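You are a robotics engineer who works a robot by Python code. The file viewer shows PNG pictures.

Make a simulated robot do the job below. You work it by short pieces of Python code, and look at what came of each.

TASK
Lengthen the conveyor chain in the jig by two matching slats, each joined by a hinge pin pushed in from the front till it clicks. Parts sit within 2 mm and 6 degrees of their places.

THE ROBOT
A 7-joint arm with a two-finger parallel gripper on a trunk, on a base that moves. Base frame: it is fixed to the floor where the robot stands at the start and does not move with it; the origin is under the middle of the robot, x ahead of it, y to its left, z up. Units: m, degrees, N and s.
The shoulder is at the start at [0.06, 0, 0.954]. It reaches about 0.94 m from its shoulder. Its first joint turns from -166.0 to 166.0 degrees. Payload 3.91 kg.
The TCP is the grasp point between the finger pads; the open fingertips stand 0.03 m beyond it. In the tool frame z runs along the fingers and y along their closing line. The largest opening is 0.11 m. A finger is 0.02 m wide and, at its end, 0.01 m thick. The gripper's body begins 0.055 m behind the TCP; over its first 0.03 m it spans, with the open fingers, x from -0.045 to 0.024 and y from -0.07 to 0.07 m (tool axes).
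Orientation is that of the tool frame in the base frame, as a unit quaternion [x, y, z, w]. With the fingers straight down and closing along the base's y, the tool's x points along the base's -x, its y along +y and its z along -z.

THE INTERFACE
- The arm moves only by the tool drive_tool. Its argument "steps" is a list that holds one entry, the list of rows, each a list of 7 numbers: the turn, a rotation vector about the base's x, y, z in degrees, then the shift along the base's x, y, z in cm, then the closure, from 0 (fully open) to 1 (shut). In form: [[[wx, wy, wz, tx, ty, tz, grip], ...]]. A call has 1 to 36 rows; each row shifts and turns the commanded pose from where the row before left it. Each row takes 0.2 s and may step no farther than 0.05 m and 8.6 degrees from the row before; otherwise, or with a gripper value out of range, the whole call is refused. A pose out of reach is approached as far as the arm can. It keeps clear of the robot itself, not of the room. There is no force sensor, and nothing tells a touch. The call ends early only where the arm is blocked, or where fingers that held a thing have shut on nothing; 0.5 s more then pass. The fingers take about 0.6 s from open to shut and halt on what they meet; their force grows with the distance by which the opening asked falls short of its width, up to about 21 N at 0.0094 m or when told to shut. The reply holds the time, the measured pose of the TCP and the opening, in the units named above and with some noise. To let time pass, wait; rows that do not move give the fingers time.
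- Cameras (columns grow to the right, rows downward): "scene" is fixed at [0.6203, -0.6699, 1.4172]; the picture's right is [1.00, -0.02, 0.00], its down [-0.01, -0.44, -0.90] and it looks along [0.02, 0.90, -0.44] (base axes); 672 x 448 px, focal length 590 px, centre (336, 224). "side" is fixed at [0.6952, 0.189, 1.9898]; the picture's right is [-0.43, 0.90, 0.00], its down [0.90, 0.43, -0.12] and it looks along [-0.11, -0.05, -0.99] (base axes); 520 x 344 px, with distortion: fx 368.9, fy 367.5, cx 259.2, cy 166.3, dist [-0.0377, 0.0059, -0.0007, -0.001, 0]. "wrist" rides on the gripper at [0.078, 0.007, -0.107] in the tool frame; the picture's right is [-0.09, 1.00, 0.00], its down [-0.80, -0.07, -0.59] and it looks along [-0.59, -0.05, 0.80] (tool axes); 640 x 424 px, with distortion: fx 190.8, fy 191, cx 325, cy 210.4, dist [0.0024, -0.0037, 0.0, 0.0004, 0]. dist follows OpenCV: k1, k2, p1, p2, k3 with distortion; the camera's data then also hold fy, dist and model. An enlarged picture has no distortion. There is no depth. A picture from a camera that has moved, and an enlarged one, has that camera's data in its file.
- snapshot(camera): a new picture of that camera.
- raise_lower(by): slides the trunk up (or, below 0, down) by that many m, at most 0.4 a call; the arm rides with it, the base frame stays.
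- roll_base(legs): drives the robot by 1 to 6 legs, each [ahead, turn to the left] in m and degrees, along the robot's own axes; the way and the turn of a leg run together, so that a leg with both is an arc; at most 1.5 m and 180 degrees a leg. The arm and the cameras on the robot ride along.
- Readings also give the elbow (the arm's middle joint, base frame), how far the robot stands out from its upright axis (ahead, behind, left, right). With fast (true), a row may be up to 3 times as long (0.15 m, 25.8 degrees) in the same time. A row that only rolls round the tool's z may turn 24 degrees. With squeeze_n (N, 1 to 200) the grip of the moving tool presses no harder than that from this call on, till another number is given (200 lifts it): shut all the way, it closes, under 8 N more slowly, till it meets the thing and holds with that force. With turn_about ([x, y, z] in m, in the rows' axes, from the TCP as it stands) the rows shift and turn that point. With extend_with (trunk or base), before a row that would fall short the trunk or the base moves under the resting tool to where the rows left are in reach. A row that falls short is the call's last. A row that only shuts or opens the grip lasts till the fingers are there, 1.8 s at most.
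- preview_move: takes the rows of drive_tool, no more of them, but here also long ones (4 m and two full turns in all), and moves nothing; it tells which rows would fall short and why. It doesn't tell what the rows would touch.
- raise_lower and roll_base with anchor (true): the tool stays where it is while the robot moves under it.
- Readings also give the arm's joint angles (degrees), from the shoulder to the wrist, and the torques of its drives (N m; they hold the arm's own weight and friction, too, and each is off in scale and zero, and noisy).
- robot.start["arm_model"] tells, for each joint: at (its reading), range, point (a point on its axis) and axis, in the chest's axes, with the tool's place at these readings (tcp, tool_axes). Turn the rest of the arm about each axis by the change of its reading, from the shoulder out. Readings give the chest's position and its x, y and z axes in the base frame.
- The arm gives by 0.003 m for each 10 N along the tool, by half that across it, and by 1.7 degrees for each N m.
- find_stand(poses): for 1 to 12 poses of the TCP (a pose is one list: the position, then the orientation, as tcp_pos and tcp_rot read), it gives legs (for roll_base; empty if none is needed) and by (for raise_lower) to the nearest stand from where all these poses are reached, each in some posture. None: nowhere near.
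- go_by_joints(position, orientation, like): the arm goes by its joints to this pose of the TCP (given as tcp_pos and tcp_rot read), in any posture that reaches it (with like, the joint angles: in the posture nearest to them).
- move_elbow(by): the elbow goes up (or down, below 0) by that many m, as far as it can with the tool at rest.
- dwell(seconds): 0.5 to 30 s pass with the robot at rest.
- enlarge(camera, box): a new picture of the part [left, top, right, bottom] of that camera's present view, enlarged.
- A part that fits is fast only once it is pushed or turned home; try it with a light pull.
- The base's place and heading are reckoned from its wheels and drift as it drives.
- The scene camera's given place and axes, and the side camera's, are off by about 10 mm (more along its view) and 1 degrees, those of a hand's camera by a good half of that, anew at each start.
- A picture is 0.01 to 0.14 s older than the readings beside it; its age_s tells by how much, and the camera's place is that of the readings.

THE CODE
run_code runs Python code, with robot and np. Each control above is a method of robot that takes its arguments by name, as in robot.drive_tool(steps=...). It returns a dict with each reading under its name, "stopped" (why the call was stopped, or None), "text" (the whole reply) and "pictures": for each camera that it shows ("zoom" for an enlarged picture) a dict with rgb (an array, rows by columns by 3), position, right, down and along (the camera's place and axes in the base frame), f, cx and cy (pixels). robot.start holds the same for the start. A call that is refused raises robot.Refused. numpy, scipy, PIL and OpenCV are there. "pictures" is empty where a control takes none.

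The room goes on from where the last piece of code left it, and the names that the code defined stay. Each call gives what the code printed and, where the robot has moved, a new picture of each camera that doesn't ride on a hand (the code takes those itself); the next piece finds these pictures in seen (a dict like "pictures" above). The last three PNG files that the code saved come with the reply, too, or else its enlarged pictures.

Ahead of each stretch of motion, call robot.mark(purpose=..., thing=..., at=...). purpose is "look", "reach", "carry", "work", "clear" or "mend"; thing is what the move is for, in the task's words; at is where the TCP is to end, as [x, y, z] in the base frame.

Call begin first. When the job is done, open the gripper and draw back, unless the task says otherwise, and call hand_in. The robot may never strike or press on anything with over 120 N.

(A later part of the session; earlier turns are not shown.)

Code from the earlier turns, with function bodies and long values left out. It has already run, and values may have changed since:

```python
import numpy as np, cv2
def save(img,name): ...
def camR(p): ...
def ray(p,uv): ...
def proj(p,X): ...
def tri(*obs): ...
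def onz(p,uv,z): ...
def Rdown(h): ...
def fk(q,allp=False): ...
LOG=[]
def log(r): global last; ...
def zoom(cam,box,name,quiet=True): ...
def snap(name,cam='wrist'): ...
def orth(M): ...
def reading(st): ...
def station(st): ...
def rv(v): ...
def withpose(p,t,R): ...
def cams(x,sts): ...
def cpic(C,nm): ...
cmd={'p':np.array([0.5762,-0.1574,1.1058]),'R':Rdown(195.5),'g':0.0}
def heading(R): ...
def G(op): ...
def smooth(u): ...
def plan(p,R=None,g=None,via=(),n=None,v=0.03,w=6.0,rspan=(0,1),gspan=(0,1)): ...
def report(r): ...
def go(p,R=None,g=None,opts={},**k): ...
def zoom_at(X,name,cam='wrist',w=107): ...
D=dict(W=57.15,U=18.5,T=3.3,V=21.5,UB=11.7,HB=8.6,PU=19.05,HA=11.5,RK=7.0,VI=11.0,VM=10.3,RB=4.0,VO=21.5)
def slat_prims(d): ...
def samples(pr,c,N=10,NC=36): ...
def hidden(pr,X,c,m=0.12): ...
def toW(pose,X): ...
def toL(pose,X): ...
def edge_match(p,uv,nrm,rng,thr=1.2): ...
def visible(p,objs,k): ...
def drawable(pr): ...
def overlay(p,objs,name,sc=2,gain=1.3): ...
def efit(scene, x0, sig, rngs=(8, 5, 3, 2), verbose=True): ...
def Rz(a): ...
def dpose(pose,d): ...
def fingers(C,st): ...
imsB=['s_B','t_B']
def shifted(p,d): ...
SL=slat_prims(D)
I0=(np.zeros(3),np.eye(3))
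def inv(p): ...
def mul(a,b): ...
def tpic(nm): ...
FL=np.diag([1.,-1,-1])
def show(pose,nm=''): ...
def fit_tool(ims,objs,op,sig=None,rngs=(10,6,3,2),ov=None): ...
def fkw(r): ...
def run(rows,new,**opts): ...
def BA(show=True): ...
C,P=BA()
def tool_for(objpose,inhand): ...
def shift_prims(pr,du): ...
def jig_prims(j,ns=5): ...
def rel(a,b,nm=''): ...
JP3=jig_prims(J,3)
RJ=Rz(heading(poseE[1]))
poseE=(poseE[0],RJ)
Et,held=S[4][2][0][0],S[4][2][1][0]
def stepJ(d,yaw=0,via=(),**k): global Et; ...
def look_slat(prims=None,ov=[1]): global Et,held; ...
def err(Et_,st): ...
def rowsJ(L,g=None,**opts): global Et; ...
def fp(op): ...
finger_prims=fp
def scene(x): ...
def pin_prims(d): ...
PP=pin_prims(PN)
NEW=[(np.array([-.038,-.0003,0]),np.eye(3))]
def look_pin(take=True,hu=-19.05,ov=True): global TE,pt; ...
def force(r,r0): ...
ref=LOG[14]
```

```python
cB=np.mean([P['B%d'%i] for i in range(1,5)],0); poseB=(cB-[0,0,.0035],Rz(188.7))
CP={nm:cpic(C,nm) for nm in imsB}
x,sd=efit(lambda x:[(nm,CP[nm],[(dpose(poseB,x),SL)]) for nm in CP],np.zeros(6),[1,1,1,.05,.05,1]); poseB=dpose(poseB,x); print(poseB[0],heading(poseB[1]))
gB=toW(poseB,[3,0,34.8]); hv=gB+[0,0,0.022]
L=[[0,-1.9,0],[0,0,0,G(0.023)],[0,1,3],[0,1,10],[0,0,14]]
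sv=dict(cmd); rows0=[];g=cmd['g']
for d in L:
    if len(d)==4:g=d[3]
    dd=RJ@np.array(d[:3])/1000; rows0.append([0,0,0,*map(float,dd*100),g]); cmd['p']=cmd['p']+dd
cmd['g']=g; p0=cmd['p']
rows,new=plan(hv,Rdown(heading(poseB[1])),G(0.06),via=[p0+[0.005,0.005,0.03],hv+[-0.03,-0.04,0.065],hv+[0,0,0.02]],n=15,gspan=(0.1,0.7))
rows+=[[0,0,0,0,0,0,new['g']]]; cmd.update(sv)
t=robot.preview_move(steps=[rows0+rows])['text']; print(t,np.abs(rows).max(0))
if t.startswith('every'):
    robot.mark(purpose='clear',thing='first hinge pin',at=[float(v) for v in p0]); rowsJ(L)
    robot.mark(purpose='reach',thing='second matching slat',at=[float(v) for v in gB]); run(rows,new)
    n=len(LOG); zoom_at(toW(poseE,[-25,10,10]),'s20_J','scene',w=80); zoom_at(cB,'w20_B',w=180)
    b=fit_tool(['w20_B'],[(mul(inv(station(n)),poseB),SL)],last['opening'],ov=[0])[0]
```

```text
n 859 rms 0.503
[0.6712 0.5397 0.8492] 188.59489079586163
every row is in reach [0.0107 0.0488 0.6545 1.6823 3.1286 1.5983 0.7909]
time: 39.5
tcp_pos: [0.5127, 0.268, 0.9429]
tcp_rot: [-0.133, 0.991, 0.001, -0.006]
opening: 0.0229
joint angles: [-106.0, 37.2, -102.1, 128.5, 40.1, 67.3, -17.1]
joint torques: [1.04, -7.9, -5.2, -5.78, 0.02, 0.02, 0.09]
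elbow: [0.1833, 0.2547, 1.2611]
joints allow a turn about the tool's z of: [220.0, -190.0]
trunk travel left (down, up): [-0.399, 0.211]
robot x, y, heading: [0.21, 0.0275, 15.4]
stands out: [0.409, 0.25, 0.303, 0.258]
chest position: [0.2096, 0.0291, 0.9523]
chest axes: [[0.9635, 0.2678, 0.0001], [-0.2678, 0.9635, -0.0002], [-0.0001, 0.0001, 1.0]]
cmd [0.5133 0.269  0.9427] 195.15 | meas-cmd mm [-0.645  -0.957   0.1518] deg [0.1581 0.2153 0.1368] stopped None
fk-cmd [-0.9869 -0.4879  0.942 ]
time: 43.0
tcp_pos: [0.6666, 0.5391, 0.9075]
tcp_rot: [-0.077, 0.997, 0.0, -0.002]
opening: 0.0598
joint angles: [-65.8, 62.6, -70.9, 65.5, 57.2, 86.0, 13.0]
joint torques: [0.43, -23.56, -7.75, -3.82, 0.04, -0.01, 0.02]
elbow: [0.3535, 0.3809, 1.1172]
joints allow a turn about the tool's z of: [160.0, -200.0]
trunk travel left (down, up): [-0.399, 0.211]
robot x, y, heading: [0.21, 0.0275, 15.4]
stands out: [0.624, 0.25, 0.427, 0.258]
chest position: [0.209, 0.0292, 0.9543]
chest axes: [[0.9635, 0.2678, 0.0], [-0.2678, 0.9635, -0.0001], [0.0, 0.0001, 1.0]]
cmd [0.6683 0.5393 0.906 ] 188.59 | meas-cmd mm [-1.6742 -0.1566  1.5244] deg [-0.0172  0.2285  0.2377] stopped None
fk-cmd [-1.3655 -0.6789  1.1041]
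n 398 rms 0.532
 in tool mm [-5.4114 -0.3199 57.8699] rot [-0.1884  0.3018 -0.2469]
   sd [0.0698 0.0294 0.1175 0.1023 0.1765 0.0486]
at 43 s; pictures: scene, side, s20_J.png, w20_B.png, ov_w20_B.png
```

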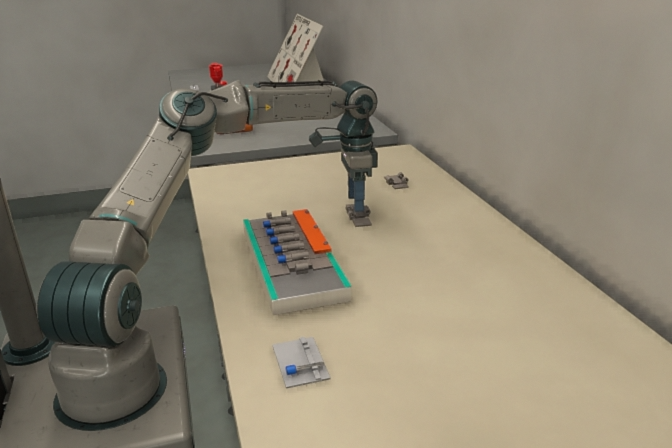

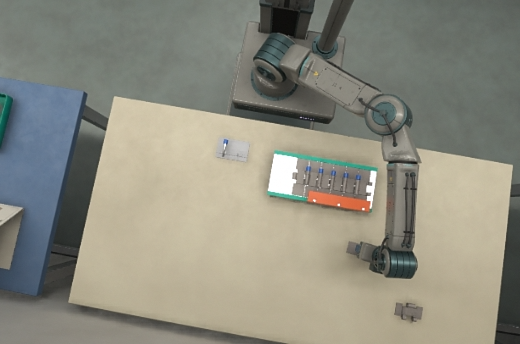

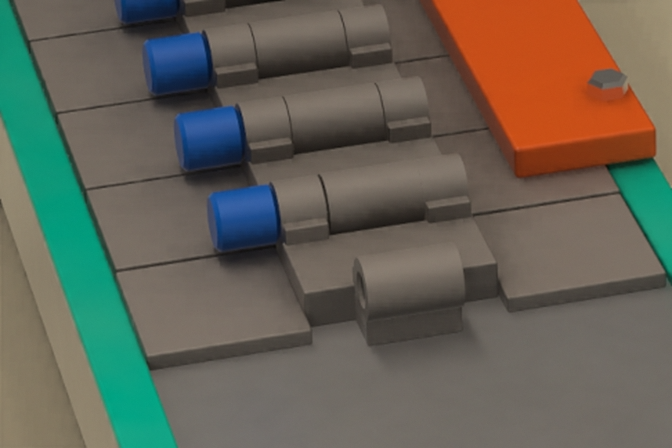

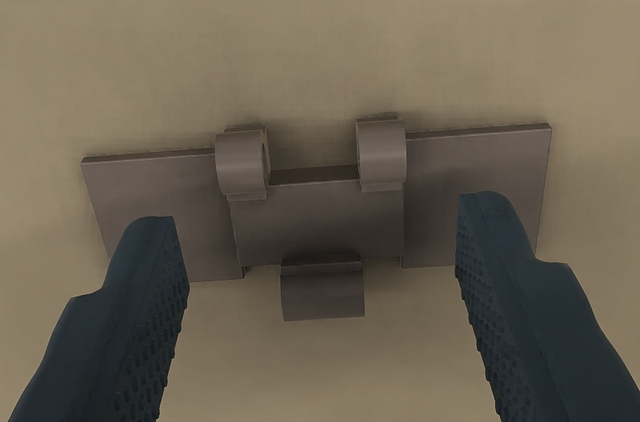

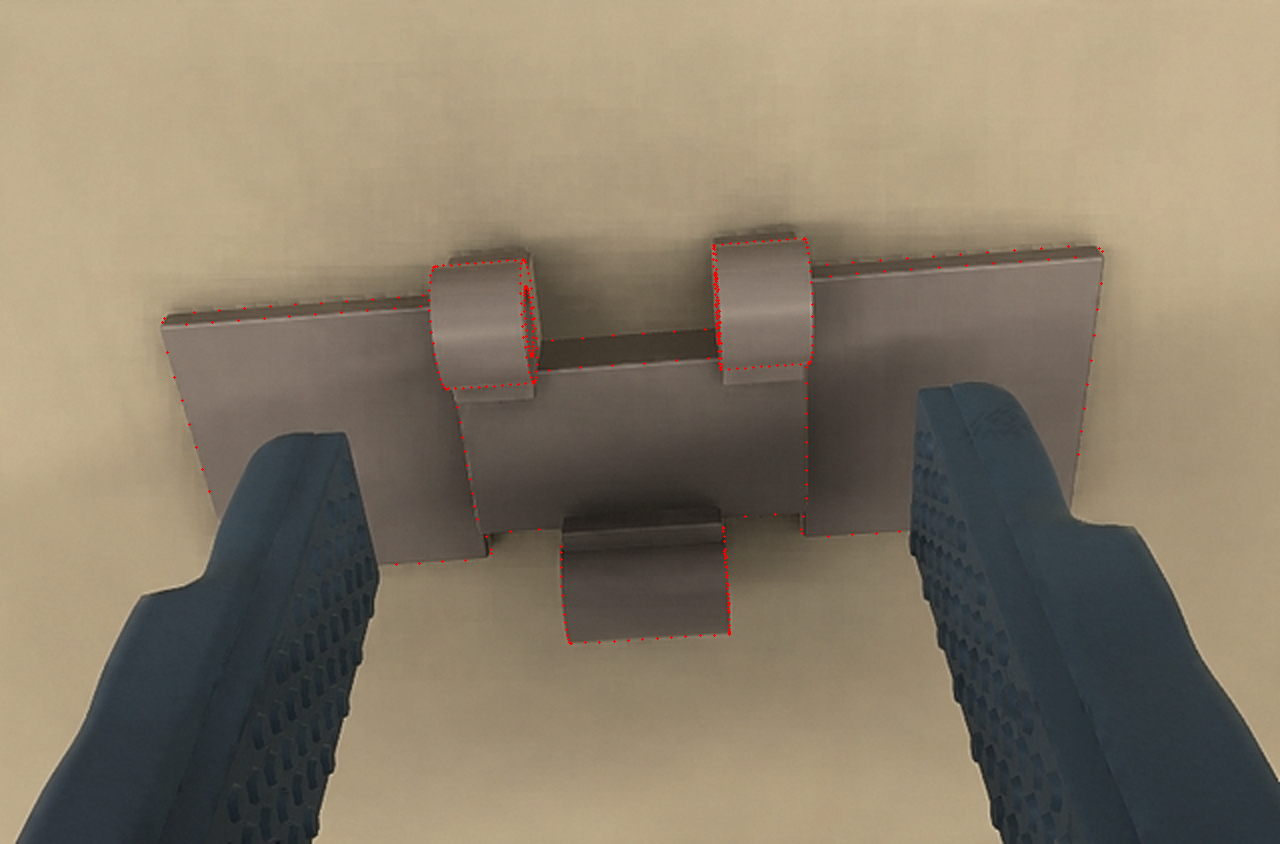

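```python
Rt=cmd['R'].as_matrix()
rows,new=plan(cmd['p']+Rt@np.array([-0.0012,-0.0003,0.0228]),g=G(0.052),n=5)
rows+=[[0,0,0,0,0,0,new['g']],[0,0,0,0,0,0,1.0]]; new['g']=1.0
run(rows,new)
zoom_at(cB,'w21_B',w=200)
held=fit_tool(['w21_B'],[((np.array([-.004,0,.035]),FL),SL)],last['opening'])[0]
zoom_at(toW(poseE,[-25,0,10]),'s21_J','scene',w=90); zoom_at(toW(poseE,[-19,0,10]),'t21_J','side',w=80)
def fit_fixed(ims,items):
    CP={nm:cpic(C,nm) for nm in ims}; m=len(items)
    def scene(x):
        o=[(mul(poseE,dpose(it[0],x[6*i:6*i+6])),it[1]) for i,it in enumerate(items)]+[(poseE,JP3)]
        return [(nm,shifted(CP[nm],x[6*m+2*i:6*m+2*i+2]),o) for i,nm in enumerate(ims)]
    x,sd=efit(scene,np.zeros(6*m+2*len(ims)),[.7,.7,.3,.2,.2,.5]*m+[2]*(2*len(ims)),rngs=(6,3,2)); print(x[6*m:])
    return [rel(I0,dpose(it[0],x[6*i:6*i+6])) for i,it in enumerate(items)],scene(x)
(s1,pn1),S=fit_fixed(['s21_J','t21_J'],[(NEW[0],SL),((np.array([-.0193,.0214,.01175]),np.eye(3)),PP[:2])])
```

```text
time: 44.9
tcp_pos: [0.6698, 0.5388, 0.8837]
tcp_rot: [-0.075, 0.997, 0.0, -0.003]
opening: 0.042
joint angles: [-65.6, 64.0, -69.5, 66.5, 57.8, 83.7, 12.7]
joint torques: [0.84, -21.79, -6.52, -4.05, 0.19, 0.08, 0.09]
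elbow: [0.3539, 0.3837, 1.1087]
joints allow a turn about the tool's z of: [160.0, -230.0]
trunk travel left (down, up): [-0.399, 0.211]
robot x, y, heading: [0.21, 0.0275, 15.4]
stands out: [0.627, 0.25, 0.427, 0.258]
chest position: [0.2089, 0.0292, 0.9543]
chest axes: [[0.9635, 0.2677, 0.0001], [-0.2677, 0.9635, -0.0001], [-0.0001, 0.0001, 1.0]]
cmd [0.6695 0.5391 0.8832] 188.59 | meas-cmd mm [ 0.2944 -0.3393  0.5244] deg [-0.0258  0.3429  0.0091] stopped None
fk-cmd [-0.3682  0.6136  0.1272]
n 371 rms 0.518
 in tool mm [-2.9144  0.1014 34.318 ] rot [-0.1418  0.0987 -0.0498]
   sd [0.0665 0.026  0.0934 0.0821 0.1701 0.0461]
n 3186 rms 0.633
[ 0.1364 -0.2045  1.7865  0.7397]
 pos [-38.7319   0.4608   0.177 ] rot [ 0.068  -0.1206 -0.0227]
 pos [-19.5057  21.4301  11.8029] rot [ 0.0251  0.     -0.0967]
at 45 s; pictures: scene, side, w21_B.png, s21_J.png, t21_J.png
```

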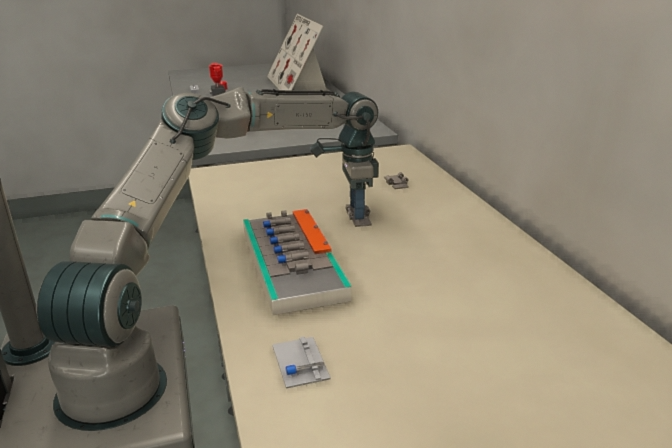

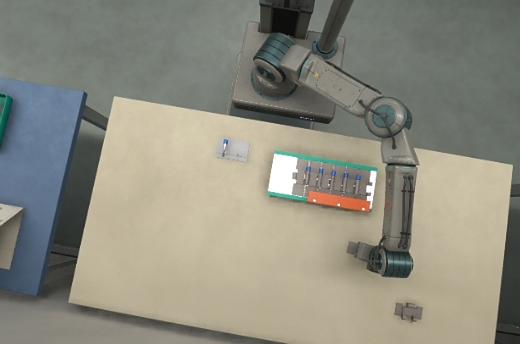

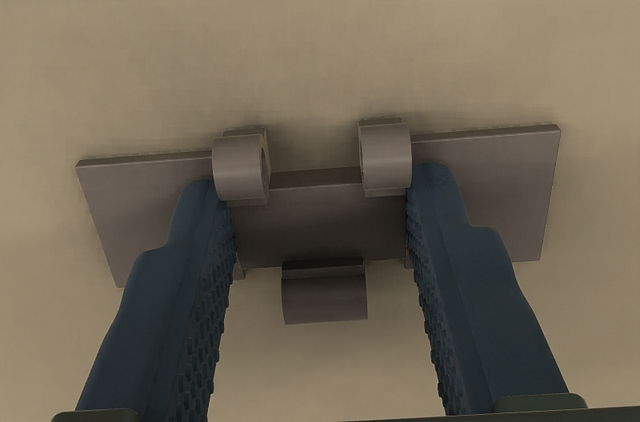

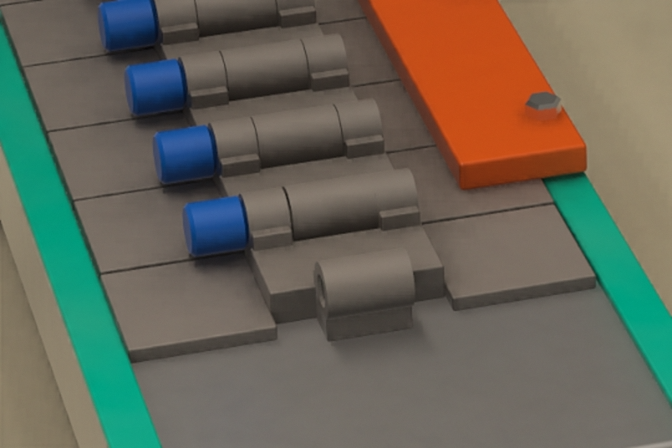

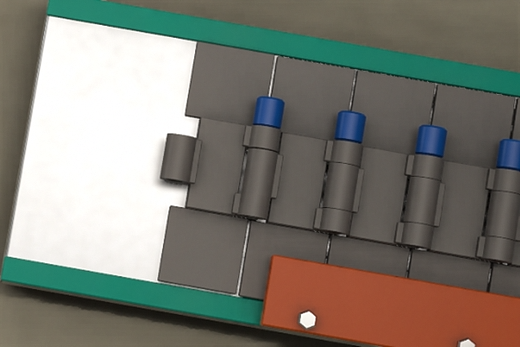

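```python
off=RJ@np.array([-0.45,0.55,0.7])/1000
goal=tool_for(dpose(poseE,[-76.6,0.35,0,0,0,0]),held); hov=tool_for(dpose(poseE,[-94.6,0.35,5.5,0,0,0]),held); hp=hov[0]-off
p0=cmd['p']
rows,new=plan(hp,Rdown(heading(hov[1])-0.15),via=[p0+[0,0,0.035],p0+[0,-0.03,0.085],hp+RJ@np.array([-0.005,-0.045,0.045]),hp+RJ@np.array([-0.008,0,0.014])],n=23,rspan=(0.08,0.88))
rows+=[[0,0,0,0,0,0,1.0]]
print(np.abs(np.array(rows)).max(0)); t=robot.preview_move(steps=[rows])['text']; print(t)
def look_slat2(ov=None):
    global Et,held,s1
    n=len(LOG); ims=['w%d_W'%n,'w%d_J'%n]; zoom('wrist',[170,20,490,232],ims[0]); zoom('wrist',[235,110,415,229],ims[1])
    def scene(x):
        E=dpose(Et,x[:6]); o=[(E,JP3),(dpose(held,x[6:12]),SL),(mul(E,dpose(s1,x[12:18])),SL1),(I0,finger_prims(last['opening']-.002))]
        return [(nm,tpic(nm),o) for nm in ims]
    x,sd=efit(scene,np.zeros(18),[2,2,2,.5,.5,1]+[.5,.5,.5,.3,.3,.5]+[.5,.5,.03,.03,.03,.5],rngs=(8,5,3,2)); S=scene(x)
    Et,held,s1=dpose(Et,x[:6]),dpose(held,x[6:12]),dpose(s1,x[12:18])
    if ov: overlay(S[1][1],S[1][2],'ov1')
    rel(I0,s1,'slat1 in E'); rel(Et,held,'held in E'); r=rel(mul(Et,s1),held,'held in slat1'); err(Et,n); return r
SL1=SL+[('cyl',19.05,D['HA'],6.5,21.9,34.3,0)]
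if t.startswith('every'):
    robot.mark(purpose='carry',thing='second matching slat',at=[float(v) for v in goal[0]])
    run(rows,new); Et=mul(inv((cmd['p']+off,cmd['R'].as_matrix())),poseE); s1=(np.array([-.0385,.00035,0]),np.eye(3))
    r=look_slat2(True)
```

```text
[0.     0.     6.7731 1.2416 2.8137 1.6565 1.    ]
every row is in reach
time: 49.8
tcp_pos: [0.5646, 0.2074, 0.9187]
tcp_rot: [0.604, 0.797, 0.001, 0.001]
opening: 0.042
joint angles: [-84.7, 55.4, -103.8, 129.8, 55.0, 77.6, 44.3]
joint torques: [0.92, -11.98, -7.47, -4.79, 0.11, -0.04, 0.07]
elbow: [0.2481, 0.3531, 1.1778]
joints allow a turn about the tool's z of: [140.0, -270.0]
trunk travel left (down, up): [-0.399, 0.211]
robot x, y, heading: [0.21, 0.0275, 15.4]
stands out: [0.446, 0.25, 0.388, 0.258]
chest position: [0.209, 0.0293, 0.9539]
chest axes: [[0.9635, 0.2678, -0.0001], [-0.2678, 0.9635, -0.0002], [0.0, 0.0002, 1.0]]
cmd [0.5655 0.208  0.9191] 105.46 | meas-cmd mm [-0.8979 -0.5669 -0.4213] deg [ 0.0218 -0.1606  0.2276] stopped None
fk-cmd [-1.1266  0.8009 -0.5686]
n 1457 rms 0.515
slat1 in E pos [-38.4269   0.4271  -0.0072] rot [-0.0097  0.0071 -0.1287]
held in E pos [-94.7762   1.3606   4.9043] rot [-0.3953  0.5042  0.1394]
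held in slat1 pos [-56.3519   0.8061   4.9046] rot [-0.3861  0.4966  0.2682]
22 cmd in E [-91.2948  -0.181   39.1231] 
  vis-cmd [-0.466   1.8176 -0.066 ] [-0.2952  0.2415  0.302 ] 
  fk-cmd [ 1.0738  0.8705 -0.5686] [-0.1674  0.0113  0.2095] 
  read-cmd [ 0.4363  1.3552 -1.0118] [-0.2185  0.0668  0.2485]
at 50 s; pictures: scene, side, w22_W.png, w22_J.png, ov1.png
```

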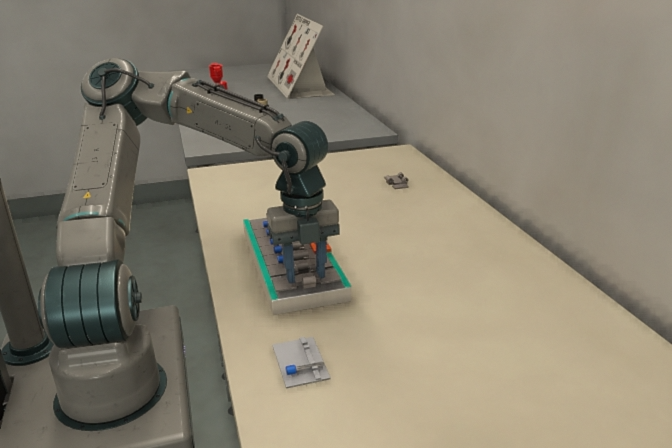

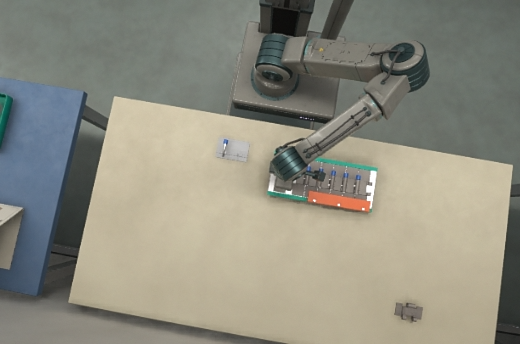

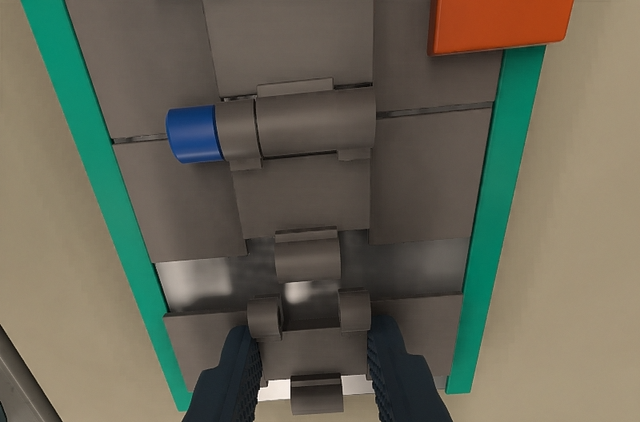

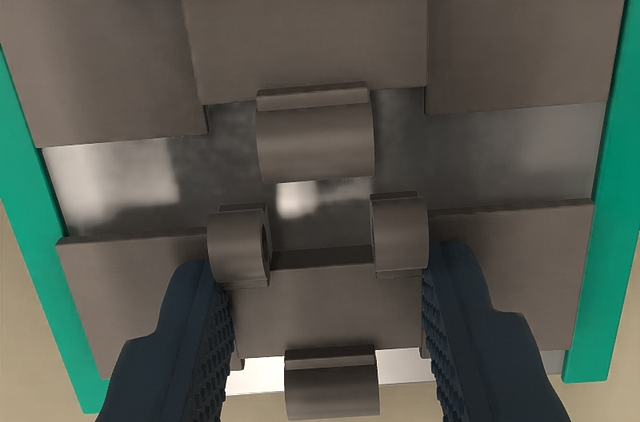

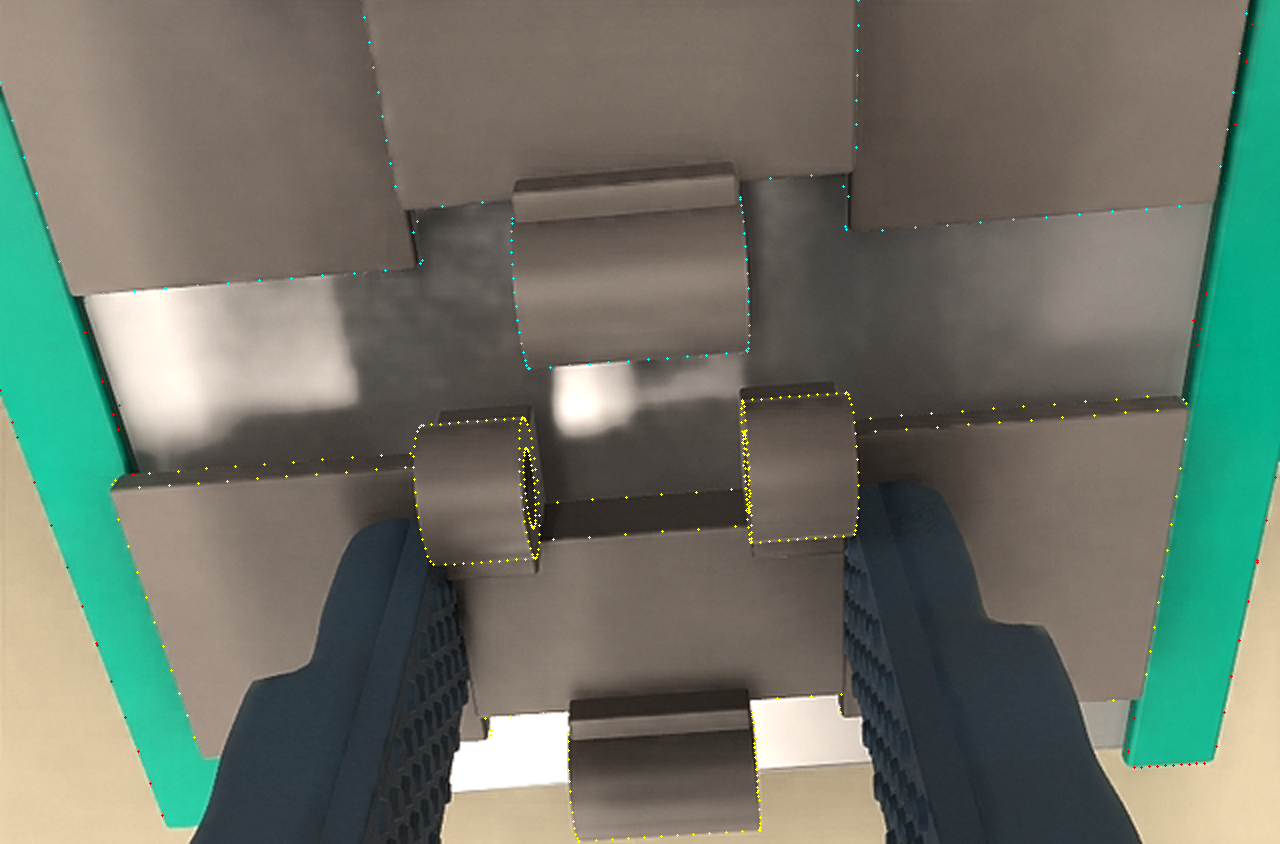

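```python
r=look_slat2()
```

```text
n 1457 rms 0.515
slat1 in E pos [-38.4387   0.4237  -0.0153] rot [-0.0184  0.014  -0.1311]
held in E pos [-94.7918   1.357    4.9094] rot [-0.4005  0.5502  0.1371]
held in slat1 pos [-56.3563   0.8028   4.9112] rot [-0.3828  0.5356  0.2682]
22 cmd in E [-91.2948  -0.181   39.1231] 
  vis-cmd [-0.4699  1.8166 -0.0677] [-0.298   0.2473  0.3033] 
  fk-cmd [ 1.0738  0.8705 -0.5686] [-0.1674  0.0113  0.2095] 
  read-cmd [ 0.4363  1.3552 -1.0118] [-0.2185  0.0668  0.2485]
at 50 s; pictures: w22_W.png, w22_J.png
```

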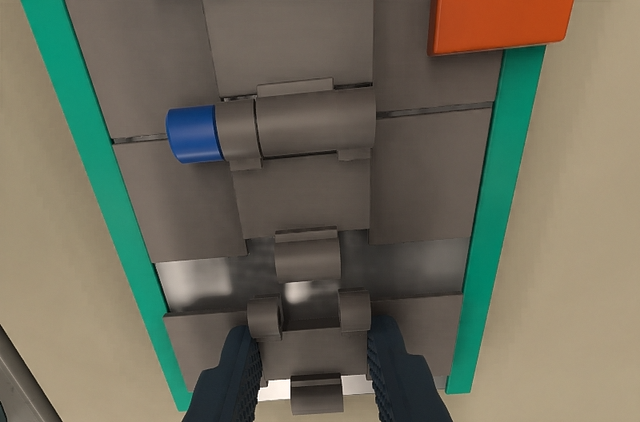

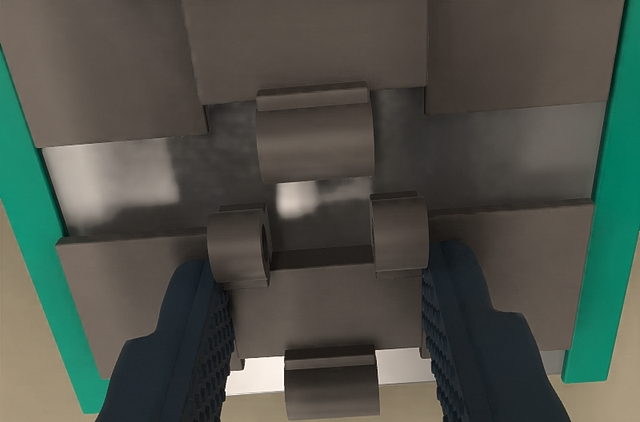

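```python
rowsJ([[0.8,-0.35,-0.1,0.1,-0.15,-0.1],[1.4,-0.35,-0.2,0.1,-0.15,-0.05],[1.1,0,-0.2],[0,0,0]])
r=look_slat2()
```

```text
time: 50.9
tcp_pos: [0.5652, 0.2108, 0.9192]
tcp_rot: [0.607, 0.794, 0.0, -0.001]
opening: 0.042
joint angles: [-84.6, 55.6, -103.5, 129.3, 55.0, 78.2, 45.4]
joint torques: [0.39, -12.57, -7.62, -4.52, 0.08, 0.04, 0.04]
elbow: [0.2467, 0.3555, 1.1739]
joints allow a turn about the tool's z of: [140.0, -270.0]
trunk travel left (down, up): [-0.399, 0.211]
robot x, y, heading: [0.21, 0.0275, 15.4]
stands out: [0.448, 0.25, 0.389, 0.258]
chest position: [0.209, 0.0292, 0.9539]
chest axes: [[0.9635, 0.2678, 0.0], [-0.2678, 0.9635, -0.0002], [-0.0001, 0.0002, 1.0]]
cmd [0.5653 0.2113 0.9186] 105.31 | meas-cmd mm [-0.087  -0.5337  0.5787] deg [-0.1663 -0.1815 -0.1043] stopped None
fk-cmd [-0.7796  0.6229 -0.0567]
n 1459 rms 0.501
slat1 in E pos [-38.3988   0.4327  -0.021 ] rot [-0.0236  0.017  -0.0488]
held in E pos [-91.1689   0.5784   4.8822] rot [ 0.086   0.3925 -0.3641]
held in slat1 pos [-52.7716   0.0987   4.8876] rot [ 0.1095  0.3756 -0.3152]
23 cmd in E [-87.9948  -0.881   38.6231] 
  vis-cmd [-0.2302  1.4343  0.4331] [-0.0412  0.3876 -0.0478] 
  fk-cmd [ 0.8092  0.584  -0.0567] [ 0.0578  0.205  -0.2698] 
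  read-cmd [-0.3787  0.4622  0.1154] [-0.0617  0.2717 -0.163 ]
at 51 s; pictures: scene, side, w23_W.png, w23_J.png
```

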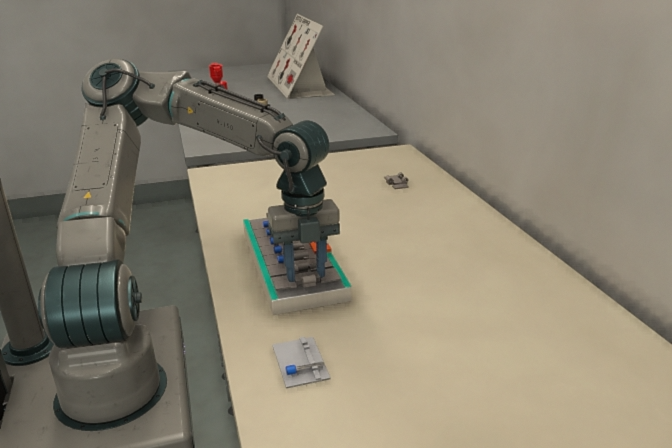

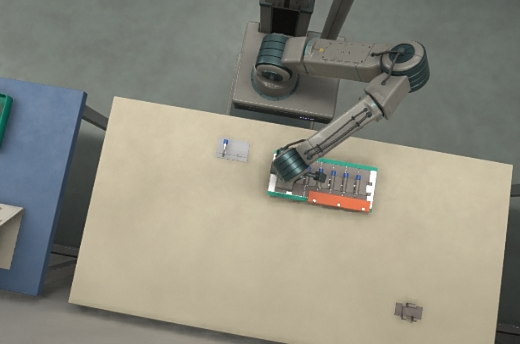

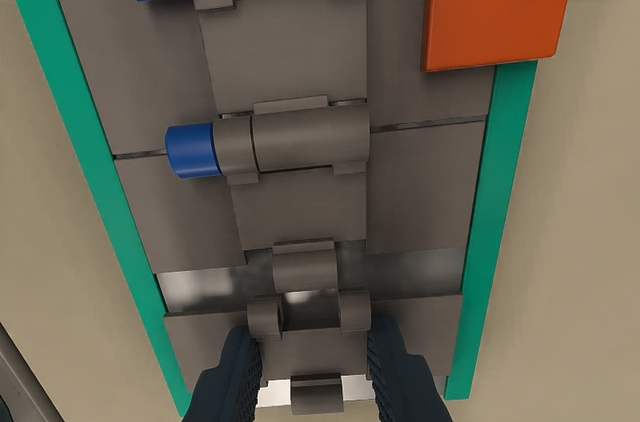

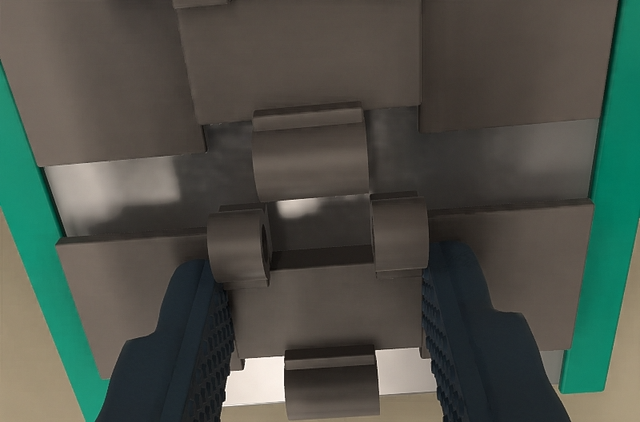

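```python
rowsJ([[1.0,-0.1,-0.2,0,0,0.1],[1.8,-0.05,-0.4,0,0,0.1],[2.2,-0.15,-0.6],[2.2,-0.15,-0.8],[2.0,0,-0.9],[1.6,0,-0.8],[0,0,0]])
r=look_slat2()
```

```text
time: 52.4
tcp_pos: [0.5628, 0.2212, 0.9166]
tcp_rot: [0.604, 0.797, -0.001, -0.002]
opening: 0.042
joint angles: [-85.7, 56.1, -102.8, 129.0, 55.7, 78.2, 46.4]
joint torques: [0.33, -12.67, -7.83, -4.01, 0.16, -0.08, 0.03]
elbow: [0.2464, 0.3556, 1.1729]
joints allow a turn about the tool's z of: [140.0, -270.0]
trunk travel left (down, up): [-0.399, 0.211]
robot x, y, heading: [0.21, 0.0275, 15.4]
stands out: [0.448, 0.25, 0.392, 0.258]
chest position: [0.209, 0.0293, 0.9539]
chest axes: [[0.9635, 0.2679, 0.0], [-0.2679, 0.9635, -0.0002], [-0.0001, 0.0002, 1.0]]
cmd [0.5628 0.2219 0.9149] 105.51 | meas-cmd mm [-0.0234 -0.6586  1.6787] deg [-0.1868 -0.0223  0.178 ] stopped None
fk-cmd [-0.5365  0.7764  0.432 ]
n 1715 rms 0.492
slat1 in E pos [-37.9156  -0.002   -0.0163] rot [-0.0209  0.0099  0.3134]
held in E pos [-80.3224   0.0601   1.4671] rot [0.298  0.3302 0.1206]
held in slat1 pos [-42.406    0.2935   1.4761] rot [ 0.3198  0.3195 -0.1927]
24 cmd in E [-77.1948  -1.331   34.9231] 
  vis-cmd [-0.2058  1.282   0.7511] [0.131  0.3518 0.2813] 
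  fk-cmd [0.8918 0.3086 0.432 ] [0.0411 0.251  0.119 ] 
  read-cmd [-0.4961  0.1981  1.0311] [0.0126 0.1983 0.1736]
at 52 s; pictures: scene, side, w24_W.png, w24_J.png
```

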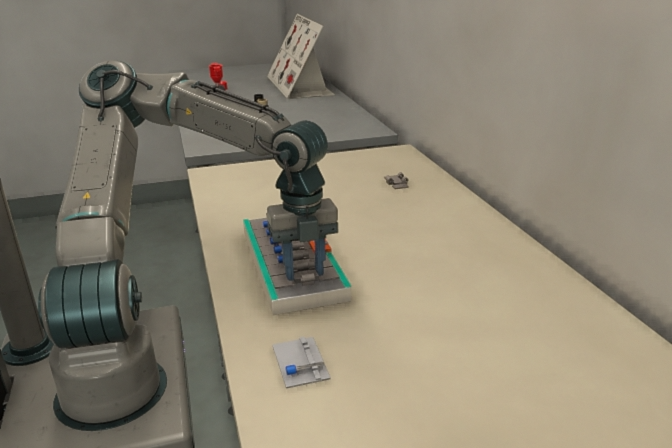

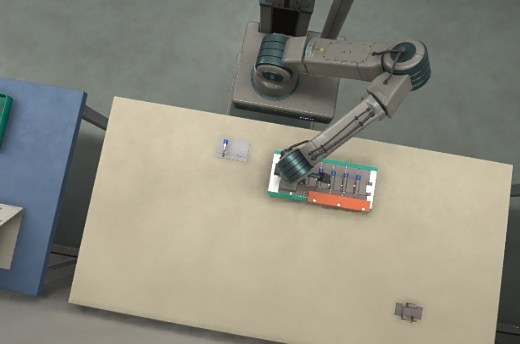

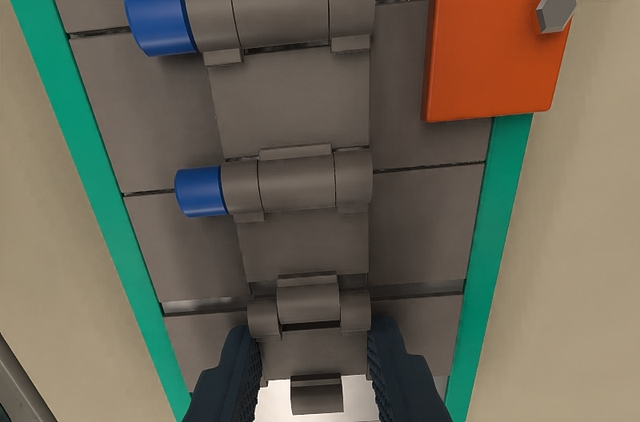

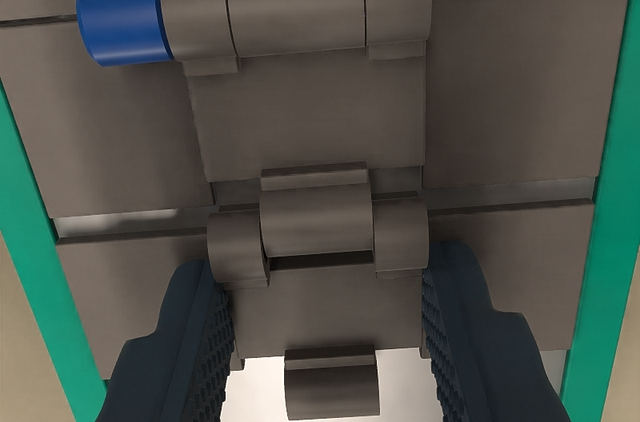

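```python
rowsJ([[1.4,-0.1,-0.3,-0.1,-0.1,0],[1.8,-0.05,-0.4,-0.05,-0.05,0],[0.95,0,-0.4],[0,0,-0.15],[0,0,0]])
r=look_slat2(True)
```

```text
time: 53.5
tcp_pos: [0.563, 0.2254, 0.9142]
tcp_rot: [0.605, 0.796, 0.002, -0.004]
opening: 0.042
joint angles: [-85.9, 56.0, -102.5, 129.0, 56.3, 78.2, 46.7]
joint torques: [0.56, -12.33, -7.52, -4.47, 0.3, -0.13, 0.02]
elbow: [0.2421, 0.3563, 1.1734]
joints allow a turn about the tool's z of: [140.0, -270.0]
trunk travel left (down, up): [-0.399, 0.211]
robot x, y, heading: [0.21, 0.0275, 15.4]
stands out: [0.449, 0.25, 0.392, 0.258]
chest position: [0.2089, 0.0292, 0.9539]
chest axes: [[0.9635, 0.2678, 0.0001], [-0.2678, 0.9635, -0.0002], [-0.0001, 0.0001, 1.0]]
cmd [0.5619 0.2259 0.9137] 105.51 | meas-cmd mm [ 1.1453 -0.4967  0.5287] deg [0.0405 0.0567 0.0165] stopped None
fk-cmd [0.0898 0.525  0.4802]
n 1825 rms 0.522
slat1 in E pos [-37.9414  -0.0217  -0.0125] rot [-0.015   0.0034  0.3697]
held in E pos [-76.6342  -0.4909   0.2829] rot [ 0.0728 -0.1721  0.0571]
held in slat1 pos [-38.6951  -0.2196   0.2931] rot [ 0.0872 -0.1757 -0.3126]
25 cmd in E [-73.0448  -1.481   33.6731] 
  vis-cmd [-1.001   0.9422  0.81  ] [0.159  0.0657 0.201 ] 
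  fk-cmd [ 0.4816 -0.2274  0.4802] [ 0.0301 -0.1424  0.0605] 
  read-cmd [-0.8053 -0.3416  0.6488] [0.0862 0.0188 0.0446]
at 54 s; pictures: scene, side, w25_W.png, w25_J.png, ov1.png
```

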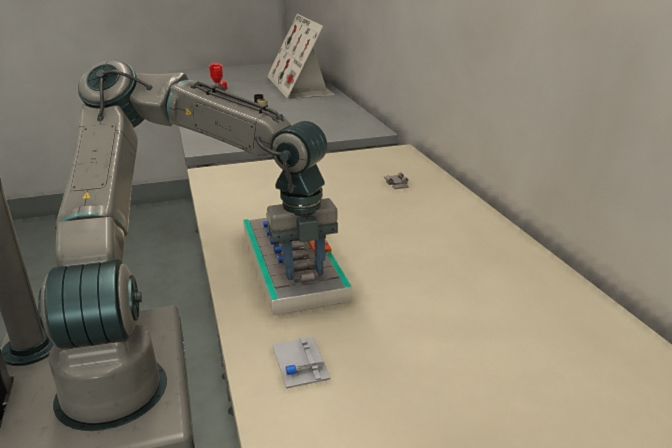

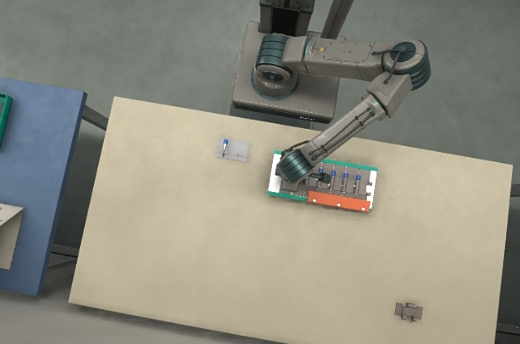

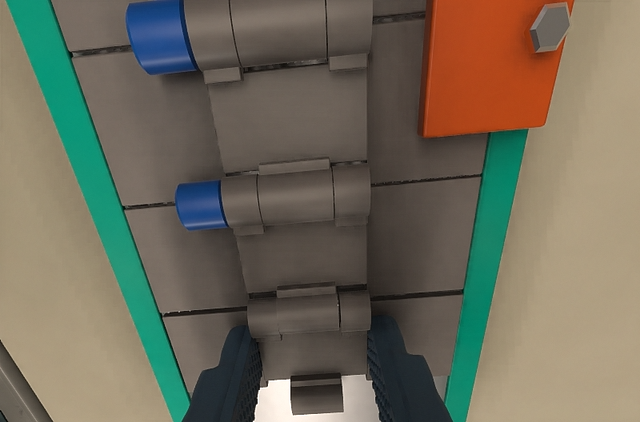

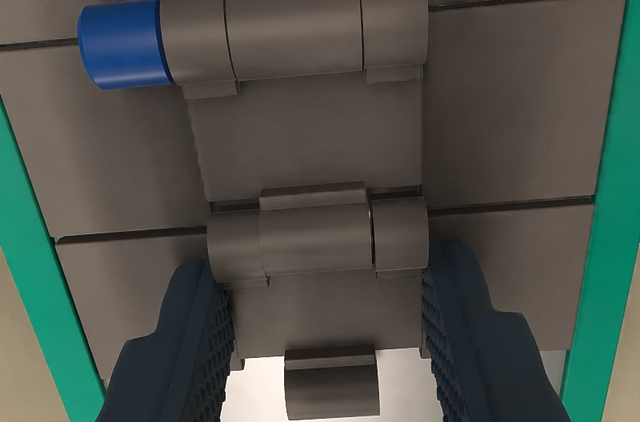

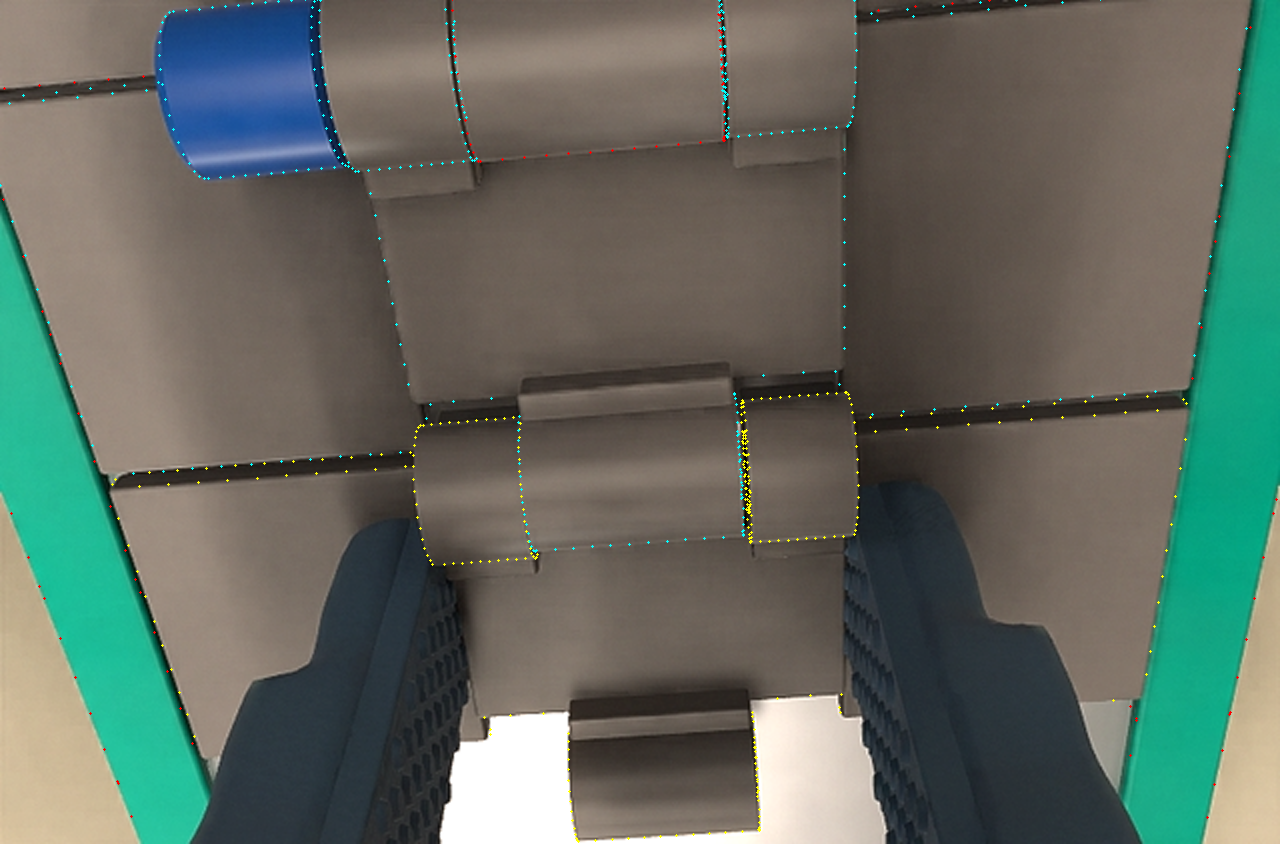

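```python
rowsJ([[0.6,0.15,0],[0,0,0]])
r=look_slat2(True)
```

```text
time: 54.1
tcp_pos: [0.5623, 0.226, 0.9141]
tcp_rot: [0.605, 0.796, 0.002, -0.004]
opening: 0.042
joint angles: [-86.0, 56.1, -102.5, 129.0, 56.3, 78.2, 46.9]
joint torques: [0.08, -12.41, -7.79, -4.21, 0.32, -0.1, -0.02]
elbow: [0.2421, 0.3563, 1.1734]
joints allow a turn about the tool's z of: [140.0, -270.0]
trunk travel left (down, up): [-0.399, 0.211]
robot x, y, heading: [0.21, 0.0275, 15.4]
stands out: [0.449, 0.25, 0.393, 0.258]
chest position: [0.2089, 0.0292, 0.9539]
chest axes: [[0.9635, 0.2678, 0.0], [-0.2678, 0.9635, -0.0001], [-0.0001, 0.0001, 1.0]]
cmd [0.5615 0.2264 0.9137] 105.51 | meas-cmd mm [ 0.7507 -0.4345  0.4287] deg [0.0405 0.0567 0.0165] stopped None
fk-cmd [0.0936 0.4349 0.2735]
n 1840 rms 0.513
slat1 in E pos [-37.9644  -0.0358  -0.0117] rot [-0.009  -0.0066  0.3674]
held in E pos [-75.6465  -0.5377   0.2254] rot [ 0.1356 -0.1073  0.0197]
held in slat1 pos [-37.6845  -0.2603   0.2414] rot [ 0.1442 -0.1011 -0.3477]
26 cmd in E [-72.4448  -1.331   33.6731] 
  vis-cmd [-0.548   0.7747  0.7468] [0.1613 0.1148 0.2073] 
  fk-cmd [ 0.3939 -0.2068  0.2735] [ 0.039  -0.0424 -0.0395] 
  read-cmd [-0.2995 -0.3045 -0.3234] [ 0.0134 -0.0282  0.0184]
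at 54 s; pictures: scene, side, w26_W.png, w26_J.png, ov1.png
```

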